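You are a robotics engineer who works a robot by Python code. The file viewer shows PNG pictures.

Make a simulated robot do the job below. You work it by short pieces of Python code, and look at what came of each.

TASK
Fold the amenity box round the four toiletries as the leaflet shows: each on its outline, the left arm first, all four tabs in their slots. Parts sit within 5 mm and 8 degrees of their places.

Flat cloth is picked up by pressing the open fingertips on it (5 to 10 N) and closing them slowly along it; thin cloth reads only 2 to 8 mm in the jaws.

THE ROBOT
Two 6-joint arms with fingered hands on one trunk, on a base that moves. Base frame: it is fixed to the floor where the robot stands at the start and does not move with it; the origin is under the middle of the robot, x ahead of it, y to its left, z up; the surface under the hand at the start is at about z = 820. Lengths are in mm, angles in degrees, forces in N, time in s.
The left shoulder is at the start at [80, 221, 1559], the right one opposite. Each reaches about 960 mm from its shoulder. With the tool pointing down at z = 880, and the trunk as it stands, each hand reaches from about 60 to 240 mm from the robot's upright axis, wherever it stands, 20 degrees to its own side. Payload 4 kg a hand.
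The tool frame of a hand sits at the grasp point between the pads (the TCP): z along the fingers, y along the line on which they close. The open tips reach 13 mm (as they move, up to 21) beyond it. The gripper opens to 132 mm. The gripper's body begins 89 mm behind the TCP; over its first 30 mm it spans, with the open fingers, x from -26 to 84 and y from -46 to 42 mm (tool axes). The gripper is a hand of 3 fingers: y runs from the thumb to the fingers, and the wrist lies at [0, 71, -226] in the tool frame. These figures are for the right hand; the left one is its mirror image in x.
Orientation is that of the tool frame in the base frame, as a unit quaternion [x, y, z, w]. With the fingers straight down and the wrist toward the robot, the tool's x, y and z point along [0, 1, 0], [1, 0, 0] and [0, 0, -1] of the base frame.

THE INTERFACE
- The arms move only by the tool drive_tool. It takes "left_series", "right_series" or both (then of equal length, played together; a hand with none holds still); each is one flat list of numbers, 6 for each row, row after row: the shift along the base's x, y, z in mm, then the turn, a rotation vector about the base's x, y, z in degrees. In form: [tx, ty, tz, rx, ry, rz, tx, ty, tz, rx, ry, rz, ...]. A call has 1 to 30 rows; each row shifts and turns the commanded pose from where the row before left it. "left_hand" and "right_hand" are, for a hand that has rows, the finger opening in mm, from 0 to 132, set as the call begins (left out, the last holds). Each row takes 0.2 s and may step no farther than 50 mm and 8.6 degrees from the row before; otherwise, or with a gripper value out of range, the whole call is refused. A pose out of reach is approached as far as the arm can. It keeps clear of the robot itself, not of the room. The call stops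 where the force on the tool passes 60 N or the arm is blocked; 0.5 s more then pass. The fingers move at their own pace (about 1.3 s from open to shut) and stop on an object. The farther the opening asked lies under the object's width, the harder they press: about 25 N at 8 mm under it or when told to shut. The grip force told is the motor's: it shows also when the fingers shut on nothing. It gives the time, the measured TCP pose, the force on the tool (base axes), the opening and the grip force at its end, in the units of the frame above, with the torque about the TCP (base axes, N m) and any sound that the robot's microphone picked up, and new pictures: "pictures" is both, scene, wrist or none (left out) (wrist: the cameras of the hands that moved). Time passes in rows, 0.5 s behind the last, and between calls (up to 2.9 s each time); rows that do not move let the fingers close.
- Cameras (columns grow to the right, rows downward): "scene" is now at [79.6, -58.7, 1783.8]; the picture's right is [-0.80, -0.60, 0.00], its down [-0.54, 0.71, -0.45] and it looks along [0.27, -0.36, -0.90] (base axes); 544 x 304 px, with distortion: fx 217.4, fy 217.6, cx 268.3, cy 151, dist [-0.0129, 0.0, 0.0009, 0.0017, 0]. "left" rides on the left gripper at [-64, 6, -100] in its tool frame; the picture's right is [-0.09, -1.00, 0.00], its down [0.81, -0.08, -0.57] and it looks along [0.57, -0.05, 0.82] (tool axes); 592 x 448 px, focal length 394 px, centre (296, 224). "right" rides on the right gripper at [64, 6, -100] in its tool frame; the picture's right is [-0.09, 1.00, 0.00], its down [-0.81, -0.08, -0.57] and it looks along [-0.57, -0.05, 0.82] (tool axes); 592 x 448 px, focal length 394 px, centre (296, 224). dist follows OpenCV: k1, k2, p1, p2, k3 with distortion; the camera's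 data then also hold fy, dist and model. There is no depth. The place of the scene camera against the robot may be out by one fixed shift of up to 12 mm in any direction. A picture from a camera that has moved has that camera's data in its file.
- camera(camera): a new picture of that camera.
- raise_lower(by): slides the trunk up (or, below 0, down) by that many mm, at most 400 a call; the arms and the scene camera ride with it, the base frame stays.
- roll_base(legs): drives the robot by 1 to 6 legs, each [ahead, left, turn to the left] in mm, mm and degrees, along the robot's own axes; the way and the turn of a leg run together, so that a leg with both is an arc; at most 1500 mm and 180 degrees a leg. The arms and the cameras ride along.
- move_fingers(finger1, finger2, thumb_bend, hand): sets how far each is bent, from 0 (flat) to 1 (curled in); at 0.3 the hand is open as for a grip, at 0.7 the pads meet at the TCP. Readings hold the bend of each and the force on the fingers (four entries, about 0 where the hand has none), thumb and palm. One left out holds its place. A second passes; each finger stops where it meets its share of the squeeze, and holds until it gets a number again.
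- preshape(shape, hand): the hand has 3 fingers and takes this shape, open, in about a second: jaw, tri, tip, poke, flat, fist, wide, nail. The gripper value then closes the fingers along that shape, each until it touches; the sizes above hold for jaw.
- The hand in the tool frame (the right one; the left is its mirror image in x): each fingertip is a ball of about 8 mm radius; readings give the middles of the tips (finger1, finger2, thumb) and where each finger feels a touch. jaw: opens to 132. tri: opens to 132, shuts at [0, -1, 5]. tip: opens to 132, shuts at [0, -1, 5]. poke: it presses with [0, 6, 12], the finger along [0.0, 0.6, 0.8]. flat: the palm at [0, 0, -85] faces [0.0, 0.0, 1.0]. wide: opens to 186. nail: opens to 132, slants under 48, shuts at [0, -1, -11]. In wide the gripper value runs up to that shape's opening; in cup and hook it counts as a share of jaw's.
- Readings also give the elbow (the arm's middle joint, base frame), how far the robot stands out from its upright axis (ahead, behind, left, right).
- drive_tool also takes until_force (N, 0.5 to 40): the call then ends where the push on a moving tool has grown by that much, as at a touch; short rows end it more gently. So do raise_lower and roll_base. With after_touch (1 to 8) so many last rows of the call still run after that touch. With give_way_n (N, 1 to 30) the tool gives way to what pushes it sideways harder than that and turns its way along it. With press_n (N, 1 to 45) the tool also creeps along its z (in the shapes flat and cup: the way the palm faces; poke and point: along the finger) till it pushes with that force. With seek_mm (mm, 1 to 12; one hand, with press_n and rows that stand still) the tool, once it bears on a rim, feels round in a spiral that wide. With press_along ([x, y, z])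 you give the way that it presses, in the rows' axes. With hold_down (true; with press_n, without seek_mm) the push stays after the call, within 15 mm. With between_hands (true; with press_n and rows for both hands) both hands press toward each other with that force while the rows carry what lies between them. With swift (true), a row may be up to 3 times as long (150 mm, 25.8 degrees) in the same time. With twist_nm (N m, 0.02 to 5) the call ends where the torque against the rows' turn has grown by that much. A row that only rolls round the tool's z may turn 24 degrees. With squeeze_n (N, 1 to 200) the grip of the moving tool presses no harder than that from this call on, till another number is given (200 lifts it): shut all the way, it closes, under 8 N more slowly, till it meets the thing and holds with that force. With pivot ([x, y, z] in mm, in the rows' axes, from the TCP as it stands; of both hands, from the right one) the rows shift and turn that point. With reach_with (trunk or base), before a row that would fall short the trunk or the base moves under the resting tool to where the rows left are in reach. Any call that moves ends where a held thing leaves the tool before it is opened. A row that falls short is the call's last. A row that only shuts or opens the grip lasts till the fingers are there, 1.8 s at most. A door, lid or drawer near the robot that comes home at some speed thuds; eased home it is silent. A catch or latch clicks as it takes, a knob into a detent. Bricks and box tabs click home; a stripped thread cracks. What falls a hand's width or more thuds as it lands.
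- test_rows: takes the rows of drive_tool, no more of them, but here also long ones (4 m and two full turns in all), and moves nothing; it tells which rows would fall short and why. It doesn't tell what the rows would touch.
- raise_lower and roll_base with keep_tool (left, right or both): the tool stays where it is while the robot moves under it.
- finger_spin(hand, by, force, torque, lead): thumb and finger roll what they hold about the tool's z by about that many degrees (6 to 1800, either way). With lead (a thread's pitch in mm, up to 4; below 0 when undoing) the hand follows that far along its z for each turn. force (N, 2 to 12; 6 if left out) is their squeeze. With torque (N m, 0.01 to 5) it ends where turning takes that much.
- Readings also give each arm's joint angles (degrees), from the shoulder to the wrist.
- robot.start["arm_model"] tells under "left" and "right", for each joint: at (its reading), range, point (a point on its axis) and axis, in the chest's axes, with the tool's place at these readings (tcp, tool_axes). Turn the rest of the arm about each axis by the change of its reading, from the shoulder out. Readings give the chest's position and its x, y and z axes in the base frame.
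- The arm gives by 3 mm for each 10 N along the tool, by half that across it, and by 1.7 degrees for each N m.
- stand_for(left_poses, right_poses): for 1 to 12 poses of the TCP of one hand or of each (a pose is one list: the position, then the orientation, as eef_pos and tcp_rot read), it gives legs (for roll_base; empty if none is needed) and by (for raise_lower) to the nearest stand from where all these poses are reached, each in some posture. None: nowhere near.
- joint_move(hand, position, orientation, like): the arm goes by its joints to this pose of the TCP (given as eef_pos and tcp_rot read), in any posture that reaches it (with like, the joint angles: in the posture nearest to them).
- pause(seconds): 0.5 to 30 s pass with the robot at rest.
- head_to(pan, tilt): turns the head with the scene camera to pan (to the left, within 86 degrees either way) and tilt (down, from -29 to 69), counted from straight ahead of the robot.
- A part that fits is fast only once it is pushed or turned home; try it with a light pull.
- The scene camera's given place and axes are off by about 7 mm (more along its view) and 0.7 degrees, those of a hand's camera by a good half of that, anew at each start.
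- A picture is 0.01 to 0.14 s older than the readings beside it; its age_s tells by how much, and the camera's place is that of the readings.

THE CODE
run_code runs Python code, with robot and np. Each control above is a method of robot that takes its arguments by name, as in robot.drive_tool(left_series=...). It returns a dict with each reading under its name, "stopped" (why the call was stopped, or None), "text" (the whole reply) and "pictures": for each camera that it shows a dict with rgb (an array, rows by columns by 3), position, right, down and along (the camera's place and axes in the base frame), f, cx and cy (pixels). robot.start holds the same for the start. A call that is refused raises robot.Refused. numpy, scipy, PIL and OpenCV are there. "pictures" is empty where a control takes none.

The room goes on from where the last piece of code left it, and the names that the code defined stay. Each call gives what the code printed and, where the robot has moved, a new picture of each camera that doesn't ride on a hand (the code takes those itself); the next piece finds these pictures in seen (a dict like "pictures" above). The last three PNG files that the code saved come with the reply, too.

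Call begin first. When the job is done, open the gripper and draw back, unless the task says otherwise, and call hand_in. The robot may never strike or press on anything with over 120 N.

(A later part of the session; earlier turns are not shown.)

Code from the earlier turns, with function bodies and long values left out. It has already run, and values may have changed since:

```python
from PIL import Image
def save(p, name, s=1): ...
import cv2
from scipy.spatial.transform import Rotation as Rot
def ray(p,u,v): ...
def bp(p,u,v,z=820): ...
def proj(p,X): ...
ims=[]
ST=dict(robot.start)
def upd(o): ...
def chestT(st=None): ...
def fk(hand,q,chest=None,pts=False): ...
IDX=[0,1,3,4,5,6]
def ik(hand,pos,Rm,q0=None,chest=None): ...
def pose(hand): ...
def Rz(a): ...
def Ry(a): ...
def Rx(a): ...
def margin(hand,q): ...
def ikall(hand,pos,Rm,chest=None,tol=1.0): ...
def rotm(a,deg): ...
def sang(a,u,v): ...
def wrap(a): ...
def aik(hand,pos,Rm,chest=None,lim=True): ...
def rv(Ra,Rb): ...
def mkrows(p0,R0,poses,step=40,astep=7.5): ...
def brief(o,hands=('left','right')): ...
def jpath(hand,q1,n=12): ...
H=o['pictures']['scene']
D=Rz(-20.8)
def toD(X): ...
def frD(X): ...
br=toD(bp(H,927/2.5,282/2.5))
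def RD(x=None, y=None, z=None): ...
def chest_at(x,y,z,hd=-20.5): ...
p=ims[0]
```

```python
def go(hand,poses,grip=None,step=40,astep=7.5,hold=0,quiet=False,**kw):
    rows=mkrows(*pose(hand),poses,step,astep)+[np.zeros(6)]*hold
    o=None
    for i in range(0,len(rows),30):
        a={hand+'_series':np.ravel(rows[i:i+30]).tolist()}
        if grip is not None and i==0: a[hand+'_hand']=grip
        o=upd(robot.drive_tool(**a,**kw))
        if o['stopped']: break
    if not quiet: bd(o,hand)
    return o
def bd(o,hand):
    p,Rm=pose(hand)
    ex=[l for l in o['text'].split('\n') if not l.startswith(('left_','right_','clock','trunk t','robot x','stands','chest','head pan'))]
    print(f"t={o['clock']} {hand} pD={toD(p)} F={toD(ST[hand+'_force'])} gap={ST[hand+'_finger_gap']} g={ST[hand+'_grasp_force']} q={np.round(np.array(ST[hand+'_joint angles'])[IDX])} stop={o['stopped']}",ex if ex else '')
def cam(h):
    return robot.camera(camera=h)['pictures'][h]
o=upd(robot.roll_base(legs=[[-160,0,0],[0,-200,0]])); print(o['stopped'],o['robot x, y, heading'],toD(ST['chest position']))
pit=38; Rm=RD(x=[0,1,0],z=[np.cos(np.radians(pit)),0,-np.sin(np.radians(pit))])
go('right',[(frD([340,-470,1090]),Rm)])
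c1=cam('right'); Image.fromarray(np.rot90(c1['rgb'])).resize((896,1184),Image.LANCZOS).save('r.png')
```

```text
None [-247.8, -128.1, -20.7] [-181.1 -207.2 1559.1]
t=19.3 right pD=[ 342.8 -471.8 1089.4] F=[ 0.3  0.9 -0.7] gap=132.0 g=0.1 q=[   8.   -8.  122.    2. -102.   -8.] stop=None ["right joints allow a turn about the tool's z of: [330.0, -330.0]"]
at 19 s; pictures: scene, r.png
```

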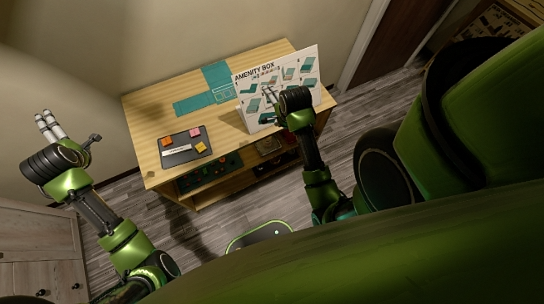

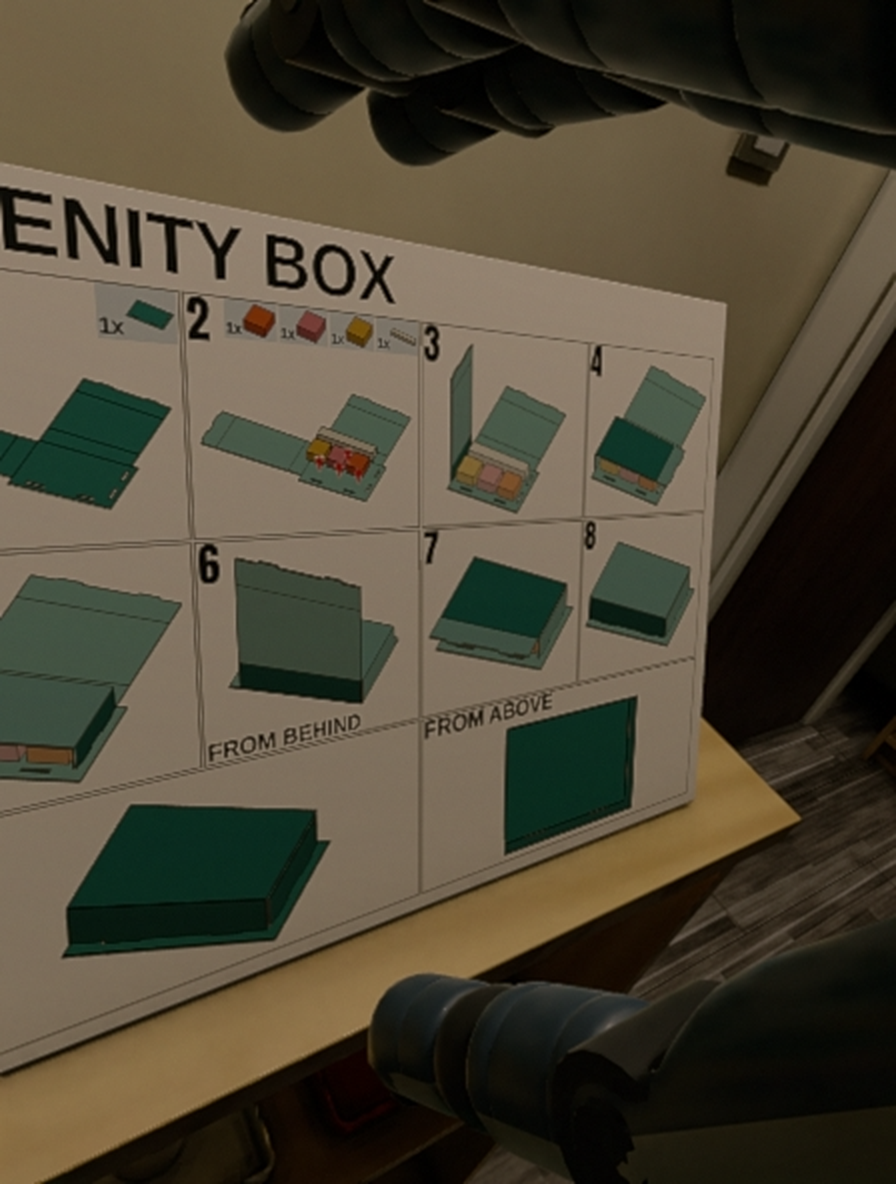

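```python
def bright(a,g=None):
    a=a.astype(float); g=g or 235/np.percentile(a.max(2),98)
    return np.clip(a*g,0,255).astype(np.uint8)
def saver(p,name,s=2,k=1): 
    im=Image.fromarray(np.rot90(bright(p['rgb']),k)); im.resize((int(im.width*s),int(im.height*s)),Image.LANCZOS).save(name)
Rm2=D@Rz(22)@D.T@Rm
go('right',[(frD([410,-500,1050]),Rm2)])
c2=cam('right'); saver(c2,'r1.png')
go('right',[(frD([410,-670,1050]),Rm2)])
c3=cam('right'); saver(c3,'r2.png')
```

```text
t=20.6 right pD=[ 410.3 -498.3 1052.3] F=[ 0.6 -0.6 -0.6] gap=132.0 g=0.1 q=[ 17.   4. 102.   8. -97. -38.] stop=None ["right joints allow a turn about the tool's z of: [220.0, -110.0]"]
t=22.7 right pD=[ 407.8 -667.6 1048.6] F=[-0.1  0.6 -0.1] gap=132.0 g=0.0 q=[ 37.  16.  87.  10. -96. -57.] stop=None ["right joints allow a turn about the tool's z of: [240.0, -100.0]"]
at 23 s; pictures: scene, r1.png, r2.png
```

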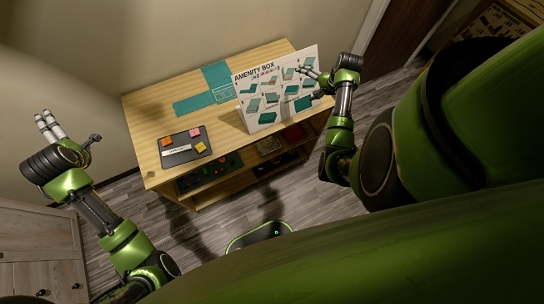

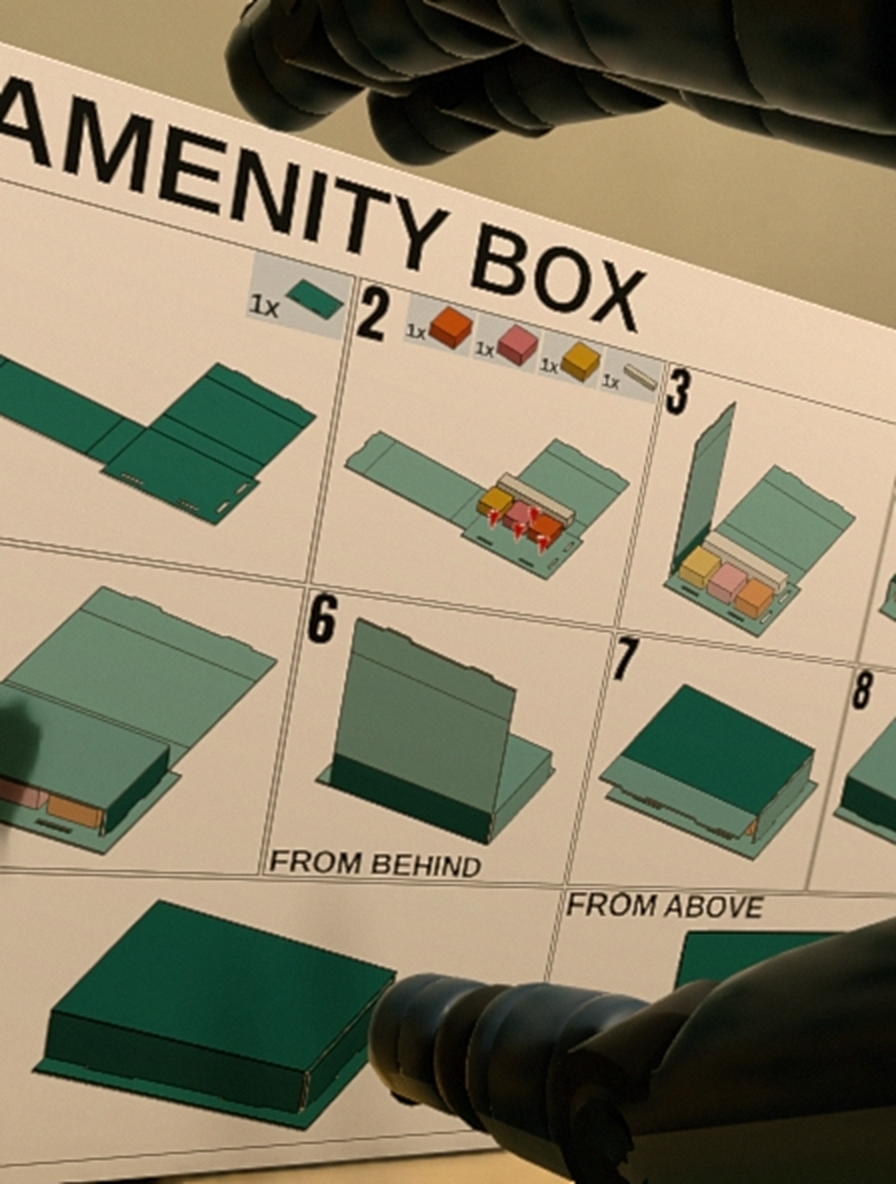

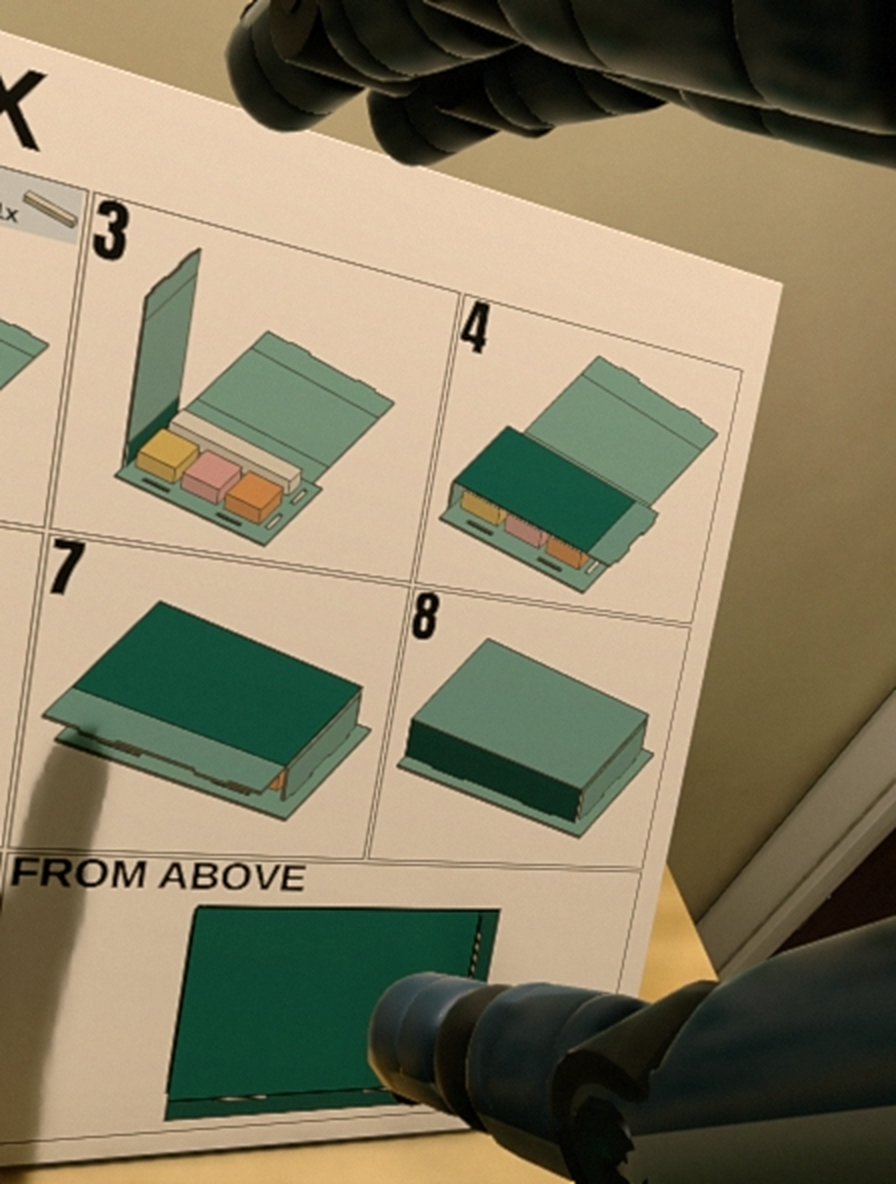

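```python
go('right',[(frD([380,-560,1120]),Rm2)])
def jgo(hand,q,n=12,**kw): return go(hand,jpath(hand,np.array(q,float),n),step=50,astep=8.5,**kw)
jgo('right',[10,5,0,122,0,-80,0])
print(ST['right_fingertips'], toD(ST['right_elbow']))
o=upd(robot.roll_base(legs=[[0,80,0],[190,0,0]])); print(o['stopped'],o['robot x, y, heading'],toD(ST['chest position']))
o=upd(robot.head_to(pan=-5,tilt=58)); H=o['pictures']['scene']; save(H,'h.png',2.5)
```

```text
t=24.1 right pD=[ 382.  -561.5 1118.5] F=[0.4 0.4 1.2] gap=132.0 g=0.0 q=[  27.    6.  111.    9. -109.  -45.] stop=None ["right joints allow a turn about the tool's z of: [10.0, -120.0]"]
t=27.1 right pD=[ 475.5 -529.2 1284.2] F=[ 0.5 -0.2  1.1] gap=132.0 g=0.1 q=[ 10.   5. 123.  -0. -81.  -0.] stop=None ["right joints allow a turn about the tool's z of: [170.0, -170.0]"]
[[12.8, 74.1, 4.7], [-12.0, 73.9, 5.3], [-0.3, -75.1, 4.0]] [ -37.8 -440.3 1188.3]
None [-32.6, -120.8, -20.7] [  15.4 -128.5 1559.6]
at 32 s; pictures: scene, h.png
```

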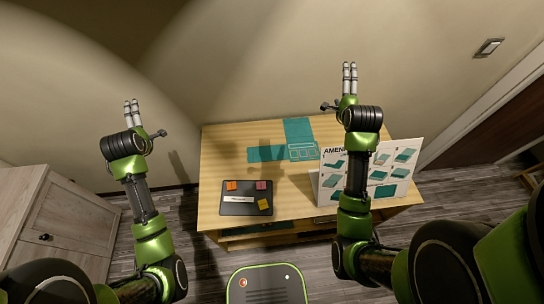

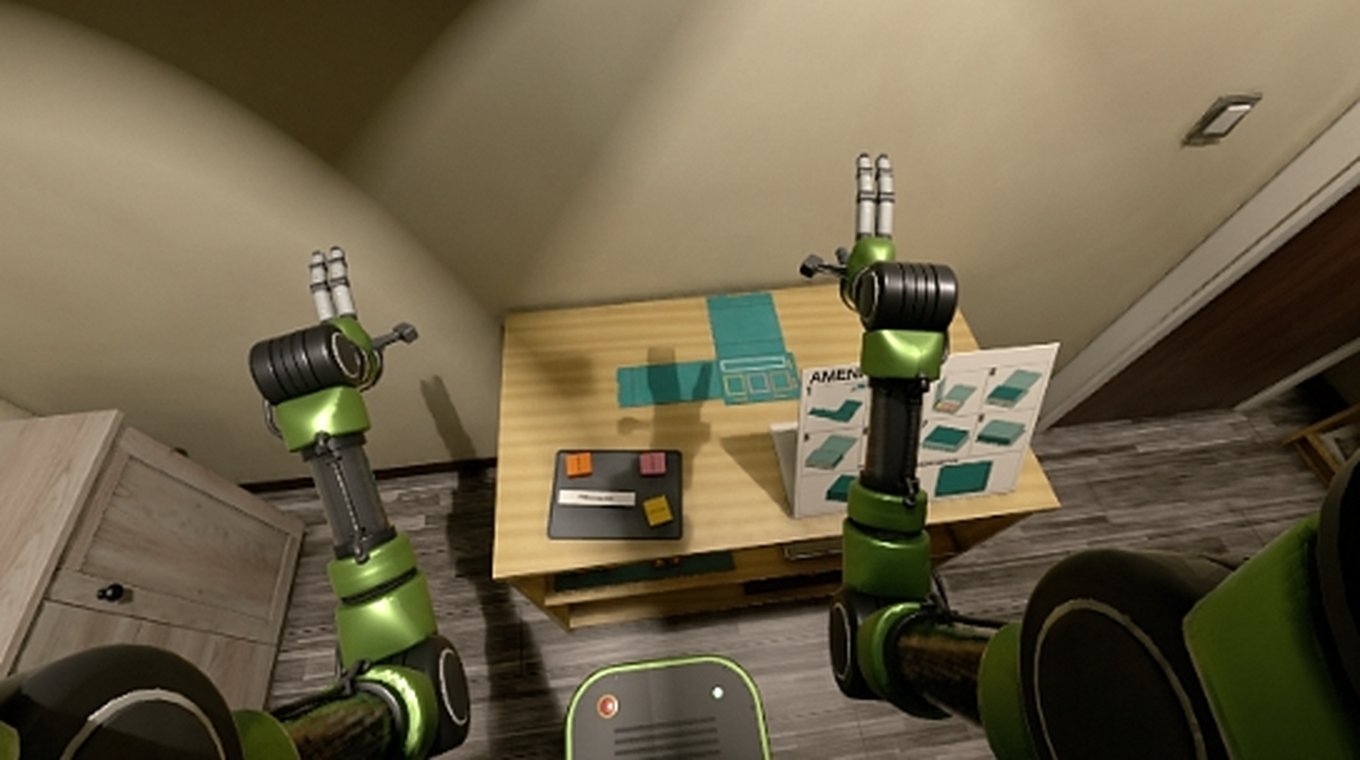

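```python
def tri(obs):
    A=np.zeros((3,3)); b=np.zeros(3)
    for p,u,v in obs:
        o,d=ray(p,u,v); M=np.eye(3)-np.outer(d,d); A+=M; b+=M@o
    return np.linalg.solve(A,b)
def unrot(u,v,s=2): # from np.rot90 k=1 picture
    return 591-(v+.5)/s+.5, (u+.5)/s-.5
print('leaflet top right',toD(tri([(H,1059/2.5,343/2.5),(c1,*unrot(727,303)),(c3,*unrot(782,284))])))
print('bottom right',toD(tri([(H,1013/2.5,491/2.5),(c1,*unrot(693,801))])))
print('bottom left',toD(bp(H,795/2.5,517/2.5)),'back left',toD(bp(H,770/2.5,426/2.5)))
for z in (1060,1080,1100): print('top left',toD(bp(H,803/2.5,369/2.5,z)))
for n,(u,v) in dict(nearleft=(492,578),farleft=(505,315),nearright=(1060,507),farmid=(838,284)).items(): print(n,toD(bp(H,u/2.5,v/2.5)))
CAMT={}
for h in('left','right'):
    c=cam(h); p,Rm=pose(h)
    CAMT[h]=(Rm.T@(c['position']-p), Rm.T@np.array([c['right'],c['down'],c['along']]).T)
    print(h,CAMT[h][0],np.round(CAMT[h][1],3).tolist())
def tool_for_cam(h,cpos,along,up):
    a=np.array(along,float);a/=np.linalg.norm(a); d=-np.array(up,float); d-=a*(d@a); d/=np.linalg.norm(d); r=np.cross(d,a)
    Rc=D@np.array([r,d,a]).T; Rt=Rc@CAMT[h][1].T
    return frD(cpos)-Rt@CAMT[h][0],Rt
for cp in [(730,-360,1080),(720,-180,1080),(480,-50,1100)]:
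  for up in [(1,0,0),(1,-1,0),(0,-1,0),(1,1,0),(0,1,0)]:
    p,Rm=tool_for_cam('left',cp,(0,0,-1),up); print(cp,up,toD(p),[np.round(q[IDX]).tolist() for q in aik('left',p,Rm)])
```

```text
leaflet top right [ 569.8 -806.5 1084.8]
bottom right [ 412.4 -787.7  841.2]
bottom left [ 412.4 -385.2  820. ] back left [ 598.3 -373.4  820. ]
top left [ 577.6 -385.4 1060. ]
top left [ 565.2 -378.5 1080. ]
top left [ 552.9 -371.6 1100. ]
nearleft [351.4 154.7 820. ]
farleft [927.4 175.1 820. ]
nearright [ 388.4 -875.1  820. ]
farmid [ 953.6 -601.2  820. ]
left [ -64.5    7.7 -100.3] [[-0.092, 0.815, 0.572], [-0.996, -0.076, -0.053], [0.001, -0.574, 0.819]]
right [ 65.5   7.3 -98.9] [[-0.092, -0.815, -0.572], [0.996, -0.076, -0.051], [-0.002, -0.574, 0.819]]
(730, -360, 1080) (1, 0, 0) [ 734.4 -361.7  960.6] []
(730, -360, 1080) (1, -1, 0) [ 731.9 -364.4  960.6] []
(730, -360, 1080) (0, -1, 0) [ 728.3 -364.4  960.6] []
(730, -360, 1080) (1, 1, 0) [ 734.4 -358.1  960.6] []
(730, -360, 1080) (0, 1, 0) [ 731.7 -355.6  960.6] []
(720, -180, 1080) (1, 0, 0) [ 724.4 -181.7  960.6] [[-22.0, 30.0, 49.0, -140.0, 44.0, -107.0], [-22.0, 30.0, 49.0, 40.0, -44.0, 73.0]]
(720, -180, 1080) (1, -1, 0) [ 721.9 -184.4  960.6] []
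(720, -180, 1080) (0, -1, 0) [ 718.3 -184.4  960.6] []
(720, -180, 1080) (1, 1, 0) [ 724.4 -178.1  960.6] [[-32.0, 41.0, 28.0, 148.0, 26.0, -8.0]]
(720, -180, 1080) (0, 1, 0) [ 721.7 -175.6  960.6] []
(480, -50, 1100) (1, 0, 0) [484.4 -51.7 980.6] [[-16.0, -16.0, 109.0, -143.0, 59.0, -102.0], [-16.0, -16.0, 109.0, 37.0, -59.0, 78.0]]
(480, -50, 1100) (1, -1, 0) [481.9 -54.4 980.6] [[-2.0, -5.0, 99.0, -131.0, 102.0, -145.0], [-2.0, -5.0, 99.0, 49.0, -102.0, 35.0]]
(480, -50, 1100) (0, -1, 0) [478.3 -54.4 980.6] []
(480, -50, 1100) (1, 1, 0) [484.4 -48.1 980.6] [[-35.0, -11.0, 104.0, 159.0, 49.0, -21.0], [-35.0, -11.0, 104.0, -21.0, -49.0, 159.0]]
(480, -50, 1100) (0, 1, 0) [481.7 -45.6 980.6] [[-40.0, 5.0, 88.0, 133.0, 78.0, 25.0], [-40.0, 5.0, 88.0, -47.0, -78.0, -155.0]]
at 32 s; pictures: none, as the robot has not moved
```

```python
LEAF=np.array([[408,815],[562,1090],[575,1090],[603,815.]])
def dleaf(P):
    P=np.atleast_2d(P); xz=P[:,[0,2]].copy(); xz[:,0]-=np.clip(-378-P[:,1],0,430)*0.03
    dm=np.full(len(P),1e9); ins=np.ones(len(P),bool)
    for i in range(4):
        a,b=LEAF[i],LEAF[(i+1)%4]; e=b-a; t=np.clip((xz-a)@e/(e@e),0,1)
        dm=np.minimum(dm,np.linalg.norm(xz-a-t[:,None]*e,axis=1)); ins&=(e[0]*(xz[:,1]-a[1])-e[1]*(xz[:,0]-a[0]))<0
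    dm[ins]=0; dy=np.maximum(0,np.maximum(P[:,1]+374,-815-P[:,1]))
    return np.hypot(dm,dy)
def spheres(hand,q,chest=None,gap=132):
    p,Rm,P=fk(hand,q,chest,True); sx=1 if hand=='right' else -1; S=[]
    def seg(a,b,r,n): S.extend([np.r_[a+(b-a)*t,r] for t in np.linspace(0,1,n)])
    seg(P[1],P[3],60,6); seg(P[3],P[3],68,1); seg(P[3],P[5],50,9); seg(P[5],P[5],60,1)
    T=lambda v:p+Rm@np.array(v,float)
    seg(P[5],T([0,0,-125]),48,4); seg(T([0,0,-125]),T([0,0,-100]),45,1); seg(T([sx*66,6,-108]),T([sx*75,6,-115]),20,2)
    seg(T([0,40,-90]),T([0,max(gap/2+8,30),-45]),26,3); seg(T([0,-40,-90]),T([0,-max(gap/2+8,30),-45]),16,3)
    S=np.array(S); S[:,:3]=toD(S[:,:3]); return S
def clear(hand,q,chest=None,gap=132):
    S=spheres(hand,q,chest,gap)
    wall=(945-0.03*S[:,1]-S[:,0]-S[:,3]).min(); lf=(dleaf(S[:,:3])-S[:,3]).min()
    m=S[:,0]>300; dk=(S[m,2]-S[m,3]-820).min() if m.any() else 999
    return np.array([lf,wall,dk])
for h in('left','right'): print(h,clear(h,ST[h+'_joint angles']))
for cp in [(700,-330,1150),(720,-200,1100),(650,-300,1100)]:
  for al in [(0,0,-1),(.2,-.15,-1),(.35,-.3,-1)]:
    for up in [(1,0,0),(1,1,0),(0,1,0),(1,-1,0)]:
      for h in ('right',):
        p,Rm=tool_for_cam(h,cp,al,up); s=aik(h,p,Rm)
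        if s: print(h,cp,al,up,toD(p),[(np.round(q[IDX]).tolist()) for q in s],clear(h,s[0]))
```

```text
left [522.8 285.3 307.6]
right [117.3 303.6 379.7]
right (700, -330, 1150) (0, 0, -1) (1, 0, 0) [ 702.9 -328.5 1031.2] [[6.0, 17.0, 81.0, -136.0, 77.0, -117.0], [6.0, 17.0, 81.0, 44.0, -77.0, 63.0]] [ 36.3 236.3 225.8]
right (700, -330, 1150) (0, 0, -1) (1, 1, 0) [ 701.  -326.9 1031.2] [[12.0, 34.0, 53.0, -135.0, 107.0, -159.0], [12.0, 34.0, 53.0, 45.0, -107.0, 21.0]] [ 39.1 191.9 225.8]
right (700, -330, 1150) (0, 0, -1) (1, -1, 0) [ 703.1 -331.  1031.2] [[-6.0, 15.0, 84.0, 7.0, -50.0, 121.0]] [ 33.7 203.8 225.9]
right (700, -330, 1150) (0.2, -0.15, -1) (1, 0, 0) [ 725.9 -345.8 1035.1] [[5.0, 15.0, 81.0, -140.0, 67.0, -127.0], [5.0, 15.0, 81.0, 40.0, -67.0, 53.0]] [ 24.9 233.2 214.2]
right (700, -330, 1150) (0.2, -0.15, -1) (1, 1, 0) [ 724.1 -344.2 1034.5] [[11.0, 30.0, 61.0, -142.0, 100.0, -164.0], [11.0, 30.0, 61.0, 38.0, -100.0, 16.0]] [ 41.2 178.4 211.8]
right (700, -330, 1150) (0.2, -0.15, -1) (1, -1, 0) [ 726.1 -348.3 1035.5] [[-8.0, 13.0, 80.0, -3.0, -35.0, 121.0]] [ 48.6 186.8 221.5]
right (700, -330, 1150) (0.35, -0.3, -1) (1, 0, 0) [ 740.5 -360.7 1042.6] [[5.0, 14.0, 81.0, -144.0, 61.0, -135.0], [5.0, 14.0, 81.0, 36.0, -61.0, 45.0]] [ 19.  223.2 205.8]
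right (700, -330, 1150) (0.35, -0.3, -1) (1, 1, 0) [ 738.9 -359.4 1041.6] [[10.0, 28.0, 67.0, -149.0, 95.0, -167.0], [10.0, 28.0, 67.0, 31.0, -95.0, 13.0]] [ 43.7 172.  203.9]
right (700, -330, 1150) (0.35, -0.3, -1) (0, 1, 0) [ 736.7 -359.6 1040.9] [[7.0, 49.0, 34.0, 9.0, -106.0, -21.0]] [ 58.8 138.5 218.7]
right (700, -330, 1150) (0.35, -0.3, -1) (1, -1, 0) [ 740.6 -363.2 1043.4] [[-8.0, 13.0, 76.0, -16.0, -25.0, 126.0]] [ 57.  175.2 223.3]
right (720, -200, 1100) (0, 0, -1) (1, 0, 0) [ 722.9 -198.5  981.2] [[-9.0, 21.0, 66.0, -138.0, 59.0, -113.0], [-9.0, 21.0, 66.0, 42.0, -59.0, 67.0]] [ 73.5 212.4 175.8]
right (720, -200, 1100) (0, 0, -1) (1, 1, 0) [ 721.  -196.9  981.2] [[-1.0, 40.0, 34.0, -133.0, 89.0, -159.0], [-1.0, 40.0, 34.0, 47.0, -89.0, 21.0]] [ 71.3 168.  175.8]
right (720, -200, 1100) (0, 0, -1) (1, -1, 0) [ 723.1 -201.   981.2] [[-20.0, 24.0, 62.0, -9.0, -38.0, 142.0]] [128.2 179.9 175.9]
right (720, -200, 1100) (0.2, -0.15, -1) (1, 0, 0) [ 745.9 -215.8  985.1] [[-10.0, 20.0, 65.0, -143.0, 49.0, -121.0], [-10.0, 20.0, 65.0, 37.0, -49.0, 59.0]] [ 69.8 209.3 164.1]
right (720, -200, 1100) (0.2, -0.15, -1) (1, 1, 0) [ 744.1 -214.2  984.5] [[-2.0, 35.0, 45.0, -141.0, 83.0, -161.0], [-2.0, 35.0, 45.0, 39.0, -83.0, 19.0]] [ 73.3 154.5 161.8]
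right (720, -200, 1100) (0.2, -0.15, -1) (1, -1, 0) [ 746.1 -218.3  985.5] [[-22.0, 24.0, 55.0, 148.0, 26.0, -24.0], [-22.0, 24.0, 55.0, -32.0, -26.0, 156.0]] [126.5 162.9 171.4]
right (720, -200, 1100) (0.35, -0.3, -1) (1, 0, 0) [ 760.5 -230.7  992.6] [[-10.0, 20.0, 64.0, -149.0, 44.0, -126.0], [-10.0, 20.0, 64.0, 31.0, -44.0, 54.0]] [ 68.6 199.3 155.8]
right (720, -200, 1100) (0.35, -0.3, -1) (1, 1, 0) [ 758.9 -229.4  991.6] [[-3.0, 32.0, 52.0, -149.0, 79.0, -161.0], [-3.0, 32.0, 52.0, 31.0, -79.0, 19.0]] [ 79.3 148.2 153.9]
right (720, -200, 1100) (0.35, -0.3, -1) (1, -1, 0) [ 760.6 -233.2  993.4] [[-22.0, 26.0, 48.0, 117.0, 22.0, -1.0]] [124.9 151.3 173.2]
right (650, -300, 1100) (0, 0, -1) (1, 0, 0) [ 652.9 -298.5  981.2] [[3.0, 8.0, 84.0, -136.0, 70.0, -118.0], [3.0, 8.0, 84.0, 44.0, -70.0, 62.0]] [  8.3 285.4 175.8]
right (650, -300, 1100) (0, 0, -1) (1, 1, 0) [ 651.  -296.9  981.2] [[10.0, 24.0, 61.0, -135.0, 104.0, -159.0], [10.0, 24.0, 61.0, 45.0, -104.0, 21.0]] [-12.  241.  175.8]
right (650, -300, 1100) (0, 0, -1) (1, -1, 0) [ 653.1 -301.   981.2] [[-11.0, 8.0, 85.0, 3.0, -44.0, 127.0]] [  9.4 252.9 175.9]
right (650, -300, 1100) (0.2, -0.15, -1) (1, 0, 0) [ 675.9 -315.8  985.1] [[2.0, 7.0, 83.0, -139.0, 60.0, -128.0], [2.0, 7.0, 83.0, 41.0, -60.0, 52.0]] [  4.  282.3 164.2]
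right (650, -300, 1100) (0.2, -0.15, -1) (1, 1, 0) [ 674.1 -314.2  984.5] [[9.0, 21.0, 68.0, -142.0, 97.0, -164.0], [9.0, 21.0, 68.0, 38.0, -97.0, 16.0]] [-11.4 227.5 161.8]
right (650, -300, 1100) (0.2, -0.15, -1) (0, 1, 0) [ 671.7 -314.4  984. ] [[6.0, 44.0, 32.0, 15.0, -108.0, -22.0]] [ 18.1 193.3 170.2]
right (650, -300, 1100) (0.2, -0.15, -1) (1, -1, 0) [ 676.1 -318.3  985.5] [[-13.0, 7.0, 80.0, -12.0, -29.0, 132.0]] [  4.8 235.9 171.5]
right (650, -300, 1100) (0.35, -0.3, -1) (1, 0, 0) [ 690.5 -330.7  992.6] [[2.0, 6.0, 82.0, -143.0, 54.0, -136.0], [2.0, 6.0, 82.0, 37.0, -54.0, 44.0]] [  0.2 272.3 155.8]
right (650, -300, 1100) (0.35, -0.3, -1) (1, 1, 0) [ 688.9 -329.4  991.6] [[8.0, 19.0, 73.0, -149.0, 91.0, -166.0], [8.0, 19.0, 73.0, 31.0, -91.0, 14.0]] [-10.9 221.1 153.9]
right (650, -300, 1100) (0.35, -0.3, -1) (0, 1, 0) [ 686.7 -329.6  990.9] [[5.0, 36.0, 49.0, 10.0, -108.0, -18.0]] [ 14.7 187.6 168.7]
right (650, -300, 1100) (0.35, -0.3, -1) (1, -1, 0) [ 690.6 -333.2  993.4] [[-13.0, 7.0, 75.0, 147.0, 20.0, -34.0], [-13.0, 7.0, 75.0, -33.0, -20.0, 146.0]] [  7.1 224.3 173.2]
at 32 s; pictures: none, as the robot has not moved
```

```python
def curq(h): return np.array(ST[h+'_joint angles'],float)
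def pickq(h,p,Rm,ref=None):
    s=aik(h,p,Rm)
    if not s: return None
    ref=curq(h) if ref is None else ref
    return min(s,key=lambda q:np.abs(q-ref).sum())
def jcheck(h,q1,q0=None):
    q0=curq(h) if q0 is None else q0
    return np.min([clear(h,q0+(q1-q0)*s,gap=ST[h+'_finger_gap']) for s in np.linspace(0,1,20)],0)
def jto(h,p,Rm,minc=15,**kw):
    q=pickq(h,p,Rm); assert q is not None,'no ik'
    c=jcheck(h,q); assert c.min()>minc,('clearance',c)
    n=max(2,int(np.abs(q-curq(h)).max()/6))
    P=jpath(h,q,n); P[-1]=(p,Rm)
    return go(h,P,step=50,astep=8.5,**kw)
def lcheck(h,poses,gap=None,chest=None,start=None):
    p0,R0,q=start if start is not None else (*pose(h),curq(h)); out=[]; mg=99; dq=0
    for r in mkrows(p0,R0,poses,15,4):
        p0=p0+r[:3]; R0=Rot.from_rotvec(np.radians(r[3:])).as_matrix()@R0
        s=aik(h,p0,R0,chest,lim=False)
        if not s: return 'unreachable at',toD(p0)
        qn=min(s,key=lambda x:np.abs(wrap(x-q)).sum()); dq=max(dq,np.abs(qn-q).max()); q=qn
        mg=min(mg,margin(h,q)); out.append(clear(h,q,chest,gap if gap is not None else ST[h+'_finger_gap']))
    return dict(clear=np.min(out,0),margin=round(mg,1),dq=round(dq,1),qend=np.round(q[IDX]))
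V={}
p,Rm=tool_for_cam('right',(720,-170,1100),(0,0,-1),(1,0,0)); print(jcheck('right',pickq('right',p,Rm)))
jto('right',p,Rm,hold=2); V['a']=cam('right'); saver(V['a'],'r1.png',2,0)
p,Rm=tool_for_cam('right',(720,-320,1130),(0.05,-0.1,-1),(1,-0.3,0)); print(jcheck('right',pickq('right',p,Rm)))
jto('right',p,Rm,hold=2); V['b']=cam('right'); saver(V['b'],'r2.png',2,0)
```

```text
[ 84.  197.  175.9]
t=36.6 right pD=[ 725.5 -167.4  982. ] F=[-0.4 -0.1  0.6] gap=132.0 g=0.1 q=[-12.  22.  65.  40. -57.  71.] stop=None ["right joints allow a turn about the tool's z of: [60.0, -270.0]"]
[ 45.1 209.4 180.9]
t=38.0 right pD=[ 725.6 -334.4 1010.8] F=[-1.2 -0.6  0.7] gap=132.0 g=0.0 q=[  0.  16.  79.  31. -57.  77.] stop=None ["right joints allow a turn about the tool's z of: [50.0, -280.0]"]
at 38 s; pictures: scene, r1.png, r2.png
```

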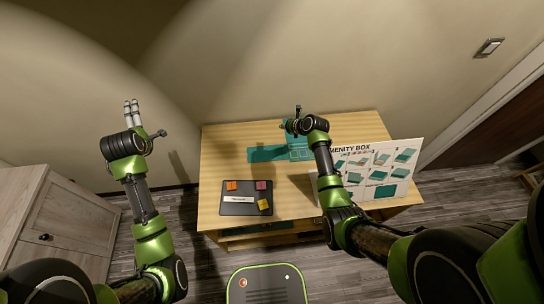

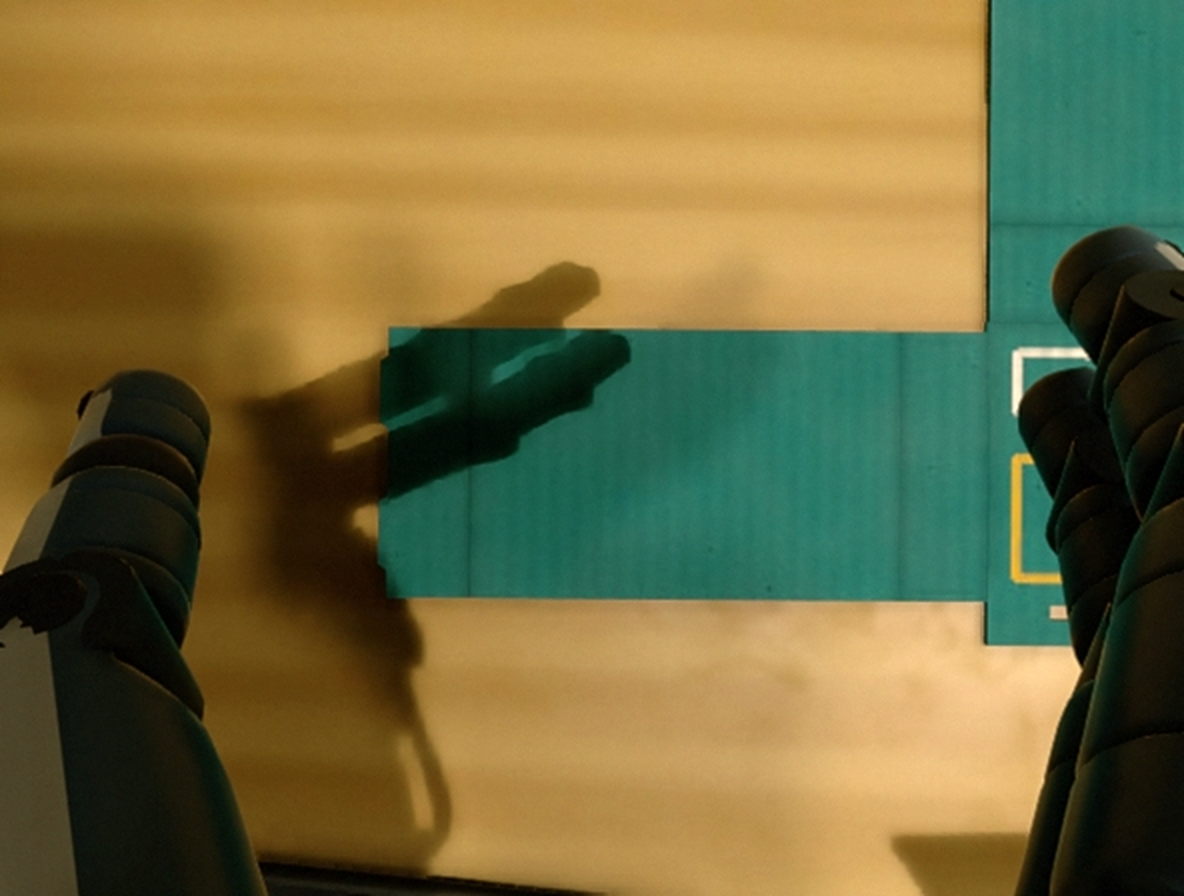

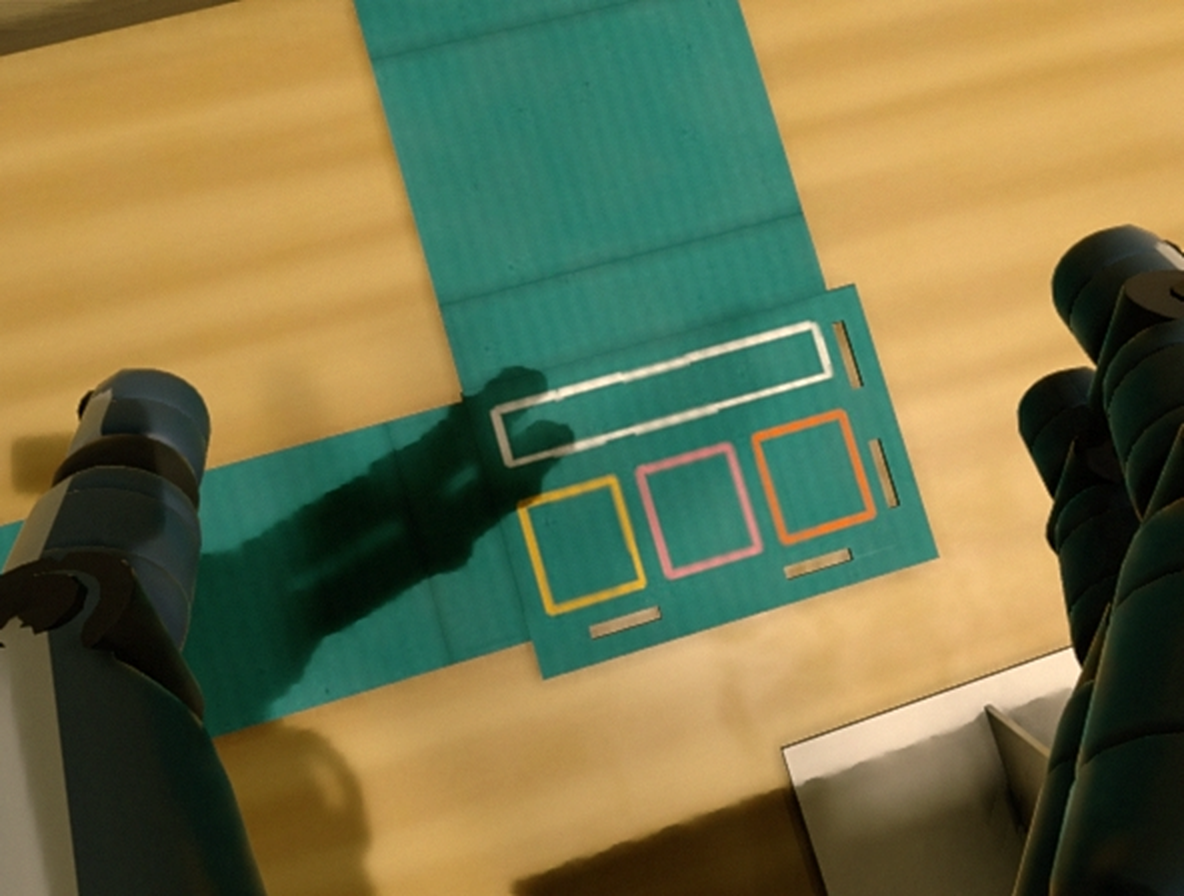

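```python
from PIL import ImageDraw
def ortho(p,x0,x1,y0,y1,z=821,s=4,grid=20,name=None,g=None,marks=()):
    # picture: up=+x, left=+y ; pixel (c,r) -> x=x1-r/s, y=y1-c/s
    xs=x1-np.arange(int((x1-x0)*s))/s; ys=y1-np.arange(int((y1-y0)*s))/s
    X,Y=np.meshgrid(xs,ys,indexing='ij'); P=frD(np.stack([X,Y,np.full_like(X,z)],-1).reshape(-1,3))
    uv=proj(p,P).reshape(X.shape+(2,)).astype(np.float32)
    im=cv2.remap(p['rgb'],uv[...,0]-.5*HALF,uv[...,1]-.5*HALF,cv2.INTER_CUBIC)
    if name:
        I=Image.fromarray(bright(im,g)); d=ImageDraw.Draw(I)
        for x in range(int(np.ceil(x0/grid)*grid),int(x1),grid):
            r=(x1-x)*s; d.line([(0,r),(10,r)],fill='white'); d.text((12,r-5),str(x),fill='white')
            for y in range(int(np.ceil(y0/grid)*grid),int(y1),grid):
                c=(y1-y)*s; d.line([(c-2,r),(c+2,r)],fill='red'); d.line([(c,r-2),(c,r+2)],fill='red')
        for y in range(int(np.ceil(y0/grid)*grid),int(y1),grid):
            c=(y1-y)*s; d.line([(c,0),(c,10)],fill='white'); d.text((c-10,12),str(y),fill='white')
        for poly in marks:
            pts=[((y1-q[1])*s,(x1-q[0])*s) for q in poly]; d.line(pts+pts[:1],fill='blue')
        I.save(name)
    return im
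HALF=1
p,Rm=tool_for_cam('right',(700,-250,1100),(0,0,-1),(1,-0.5,0)); jto('right',p,Rm)
p,Rm=tool_for_cam('right',(490,-50,1110),(0,0,-1),(1,-0.3,0)); jto('right',p,Rm,hold=2); V['t']=cam('right'); saver(V['t'],'r1.png',2,0)
ortho(V['b'],640,900,-470,-230,name='o1.png'); ortho(V['a'],640,800,-330,-60,name='o2.png')
```

```text
t=39.2 right pD=[ 704.9 -247.2  983.6] F=[-0.7  0.1 -0.7] gap=132.0 g=0.0 q=[-11.  14.  76.  22. -46. 101.] stop=None ["right joints allow a turn about the tool's z of: [30.0, -300.0]"]
t=41.9 right pD=[493.3 -48.7 990.5] F=[-0.8 -0.4  0.5] gap=132.0 g=0.1 q=[-46.  -2.  97.  -4. -47. 136.] stop=None ["right joints allow a turn about the tool's z of: [20.0, -120.0]"]
at 42 s; pictures: scene, r1.png, o1.png, o2.png
```

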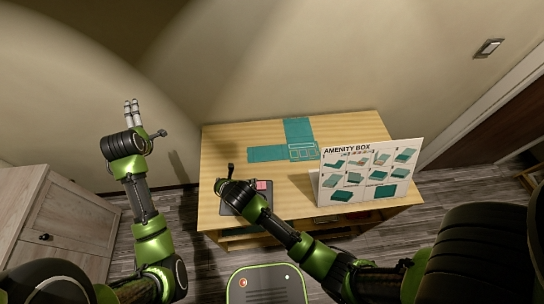

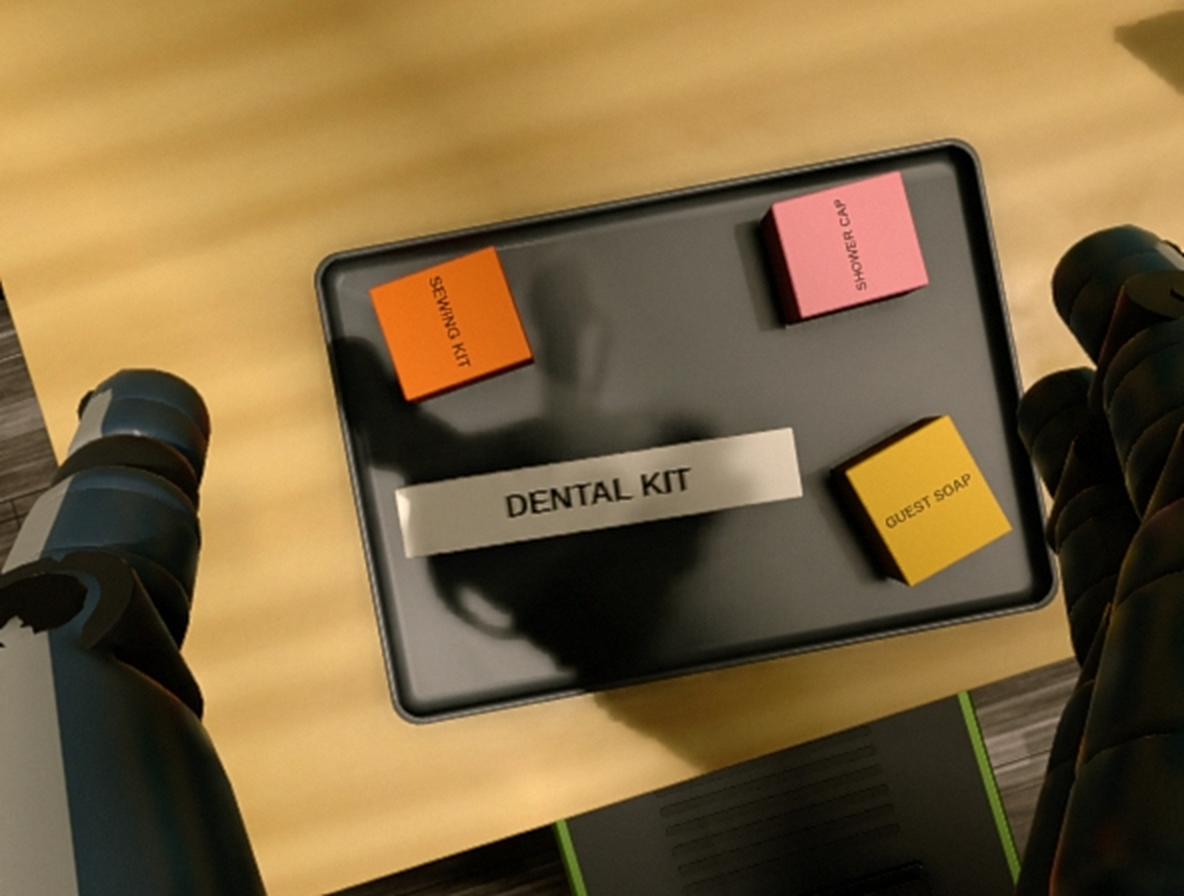

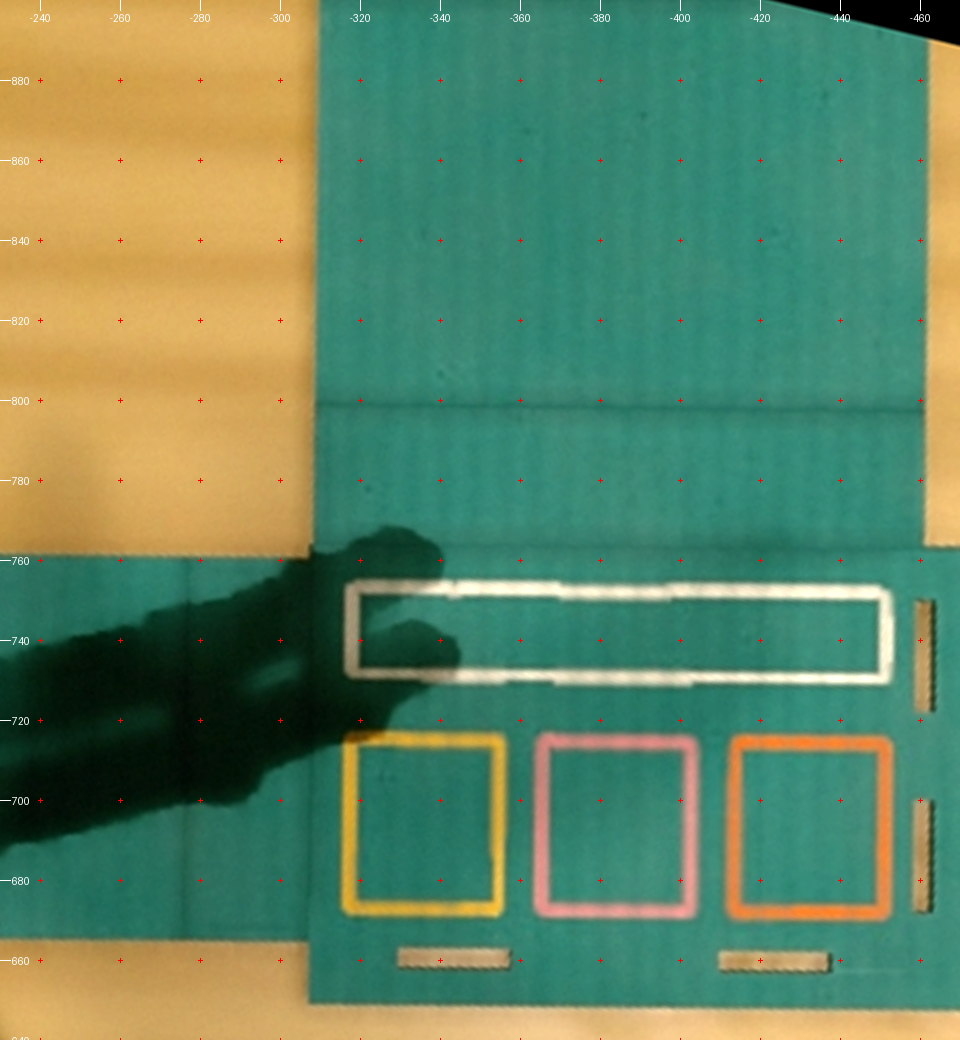

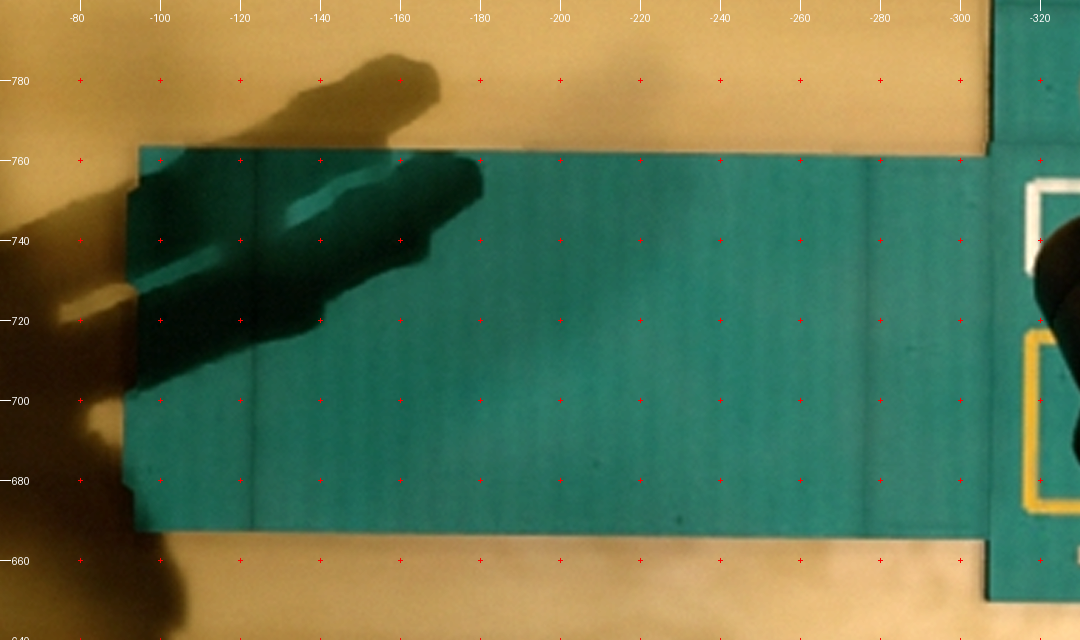

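```python
def snap(h,key):
    c=cam(h); c['tcp']=pose(h); c['hand']=h; c['tips']=np.array(ST[h+'_fingertips']); V[key]=c; return c
V['t']['tcp']=pose('right')
cands=[('t2',(420,-60,1060),(.3,0,-1),(1,0.9,0)),('t3',(520,-170,1040),(-.15,.5,-1),(1,0.6,0)),('t4',(560,30,1050),(-.3,-.3,-1),(0.2,1,0)),('t5',(500,20,1050),(-.1,-.3,-1),(0,-1,0)),('t6',(400,-50,1030),(.4,0,-1),(1,0,0))]
for k,cp,al,up in cands:
    p,Rm=tool_for_cam('right',cp,al,up); s=aik('right',p,Rm); print(k,toD(p),[np.round(q[IDX]).tolist() for q in s],[jcheck('right',q) for q in s])
```

```text
t2 [455.2 -57.  946.5] [[-30.0, -10.0, 95.0, -136.0, 62.0, -142.0], [-30.0, -10.0, 95.0, 44.0, -62.0, 38.0]] [array([200.3, 373.6, 121.1]), array([200.3, 441.7, 119. ])]
t3 [ 506.1 -114.9  935.6] [[-6.0, 1.0, 73.0, -103.0, 83.0, -145.0], [-6.0, 1.0, 73.0, 77.0, -83.0, 35.0]] [array([ 40.7, 321.9,  88.7]), array([ 40.6, 397.4,  77. ])]
t4 [526.1   0.2 940. ] [] []
t5 [490.2 -16.8 937.4] [] []
t6 [446.8 -48.5 920.8] [[-53.0, -11.0, 84.0, 152.0, 13.0, -40.0], [-53.0, -11.0, 84.0, -28.0, -13.0, 140.0]] [array([233.2, 441.7, 103.7]), array([232.6, 441.7, 103.8])]
at 42 s; pictures: none, as the robot has not moved
```

```python
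for i,(k,cp,al,up) in enumerate([('t6',(410,-50,1050),(.3,0,-1),(1,0.1,0)),cands[0],cands[1]]):
    p,Rm=tool_for_cam('right',cp,al,up); jto('right',p,Rm,hold=2); saver(snap('right',k),f'r{i}.png',2,0)
```

```text
t=43.8 right pD=[446.4 -51.5 939.3] F=[-0.2 -0.1 -0.4] gap=132.0 g=0.1 q=[-49. -13.  92.  10. -23. 101.] stop=None ["right joints allow a turn about the tool's z of: [10.0, -320.0]"]
t=46.3 right pD=[455.8 -53.3 944.8] F=[-0.4  0.3 -0.1] gap=132.0 g=0.1 q=[-30. -10.  95.  44. -62.  39.] stop=None ["right joints allow a turn about the tool's z of: [80.0, -260.0]"]
t=48.7 right pD=[ 505.6 -117.9  936.4] F=[ 0.3 -0.5  0.3] gap=132.0 g=0.0 q=[ -6.   0.  75.  77. -83.  35.] stop=None ["right joints allow a turn about the tool's z of: [110.0, -230.0]"]
at 49 s; pictures: scene, r0.png, r1.png, r2.png
```

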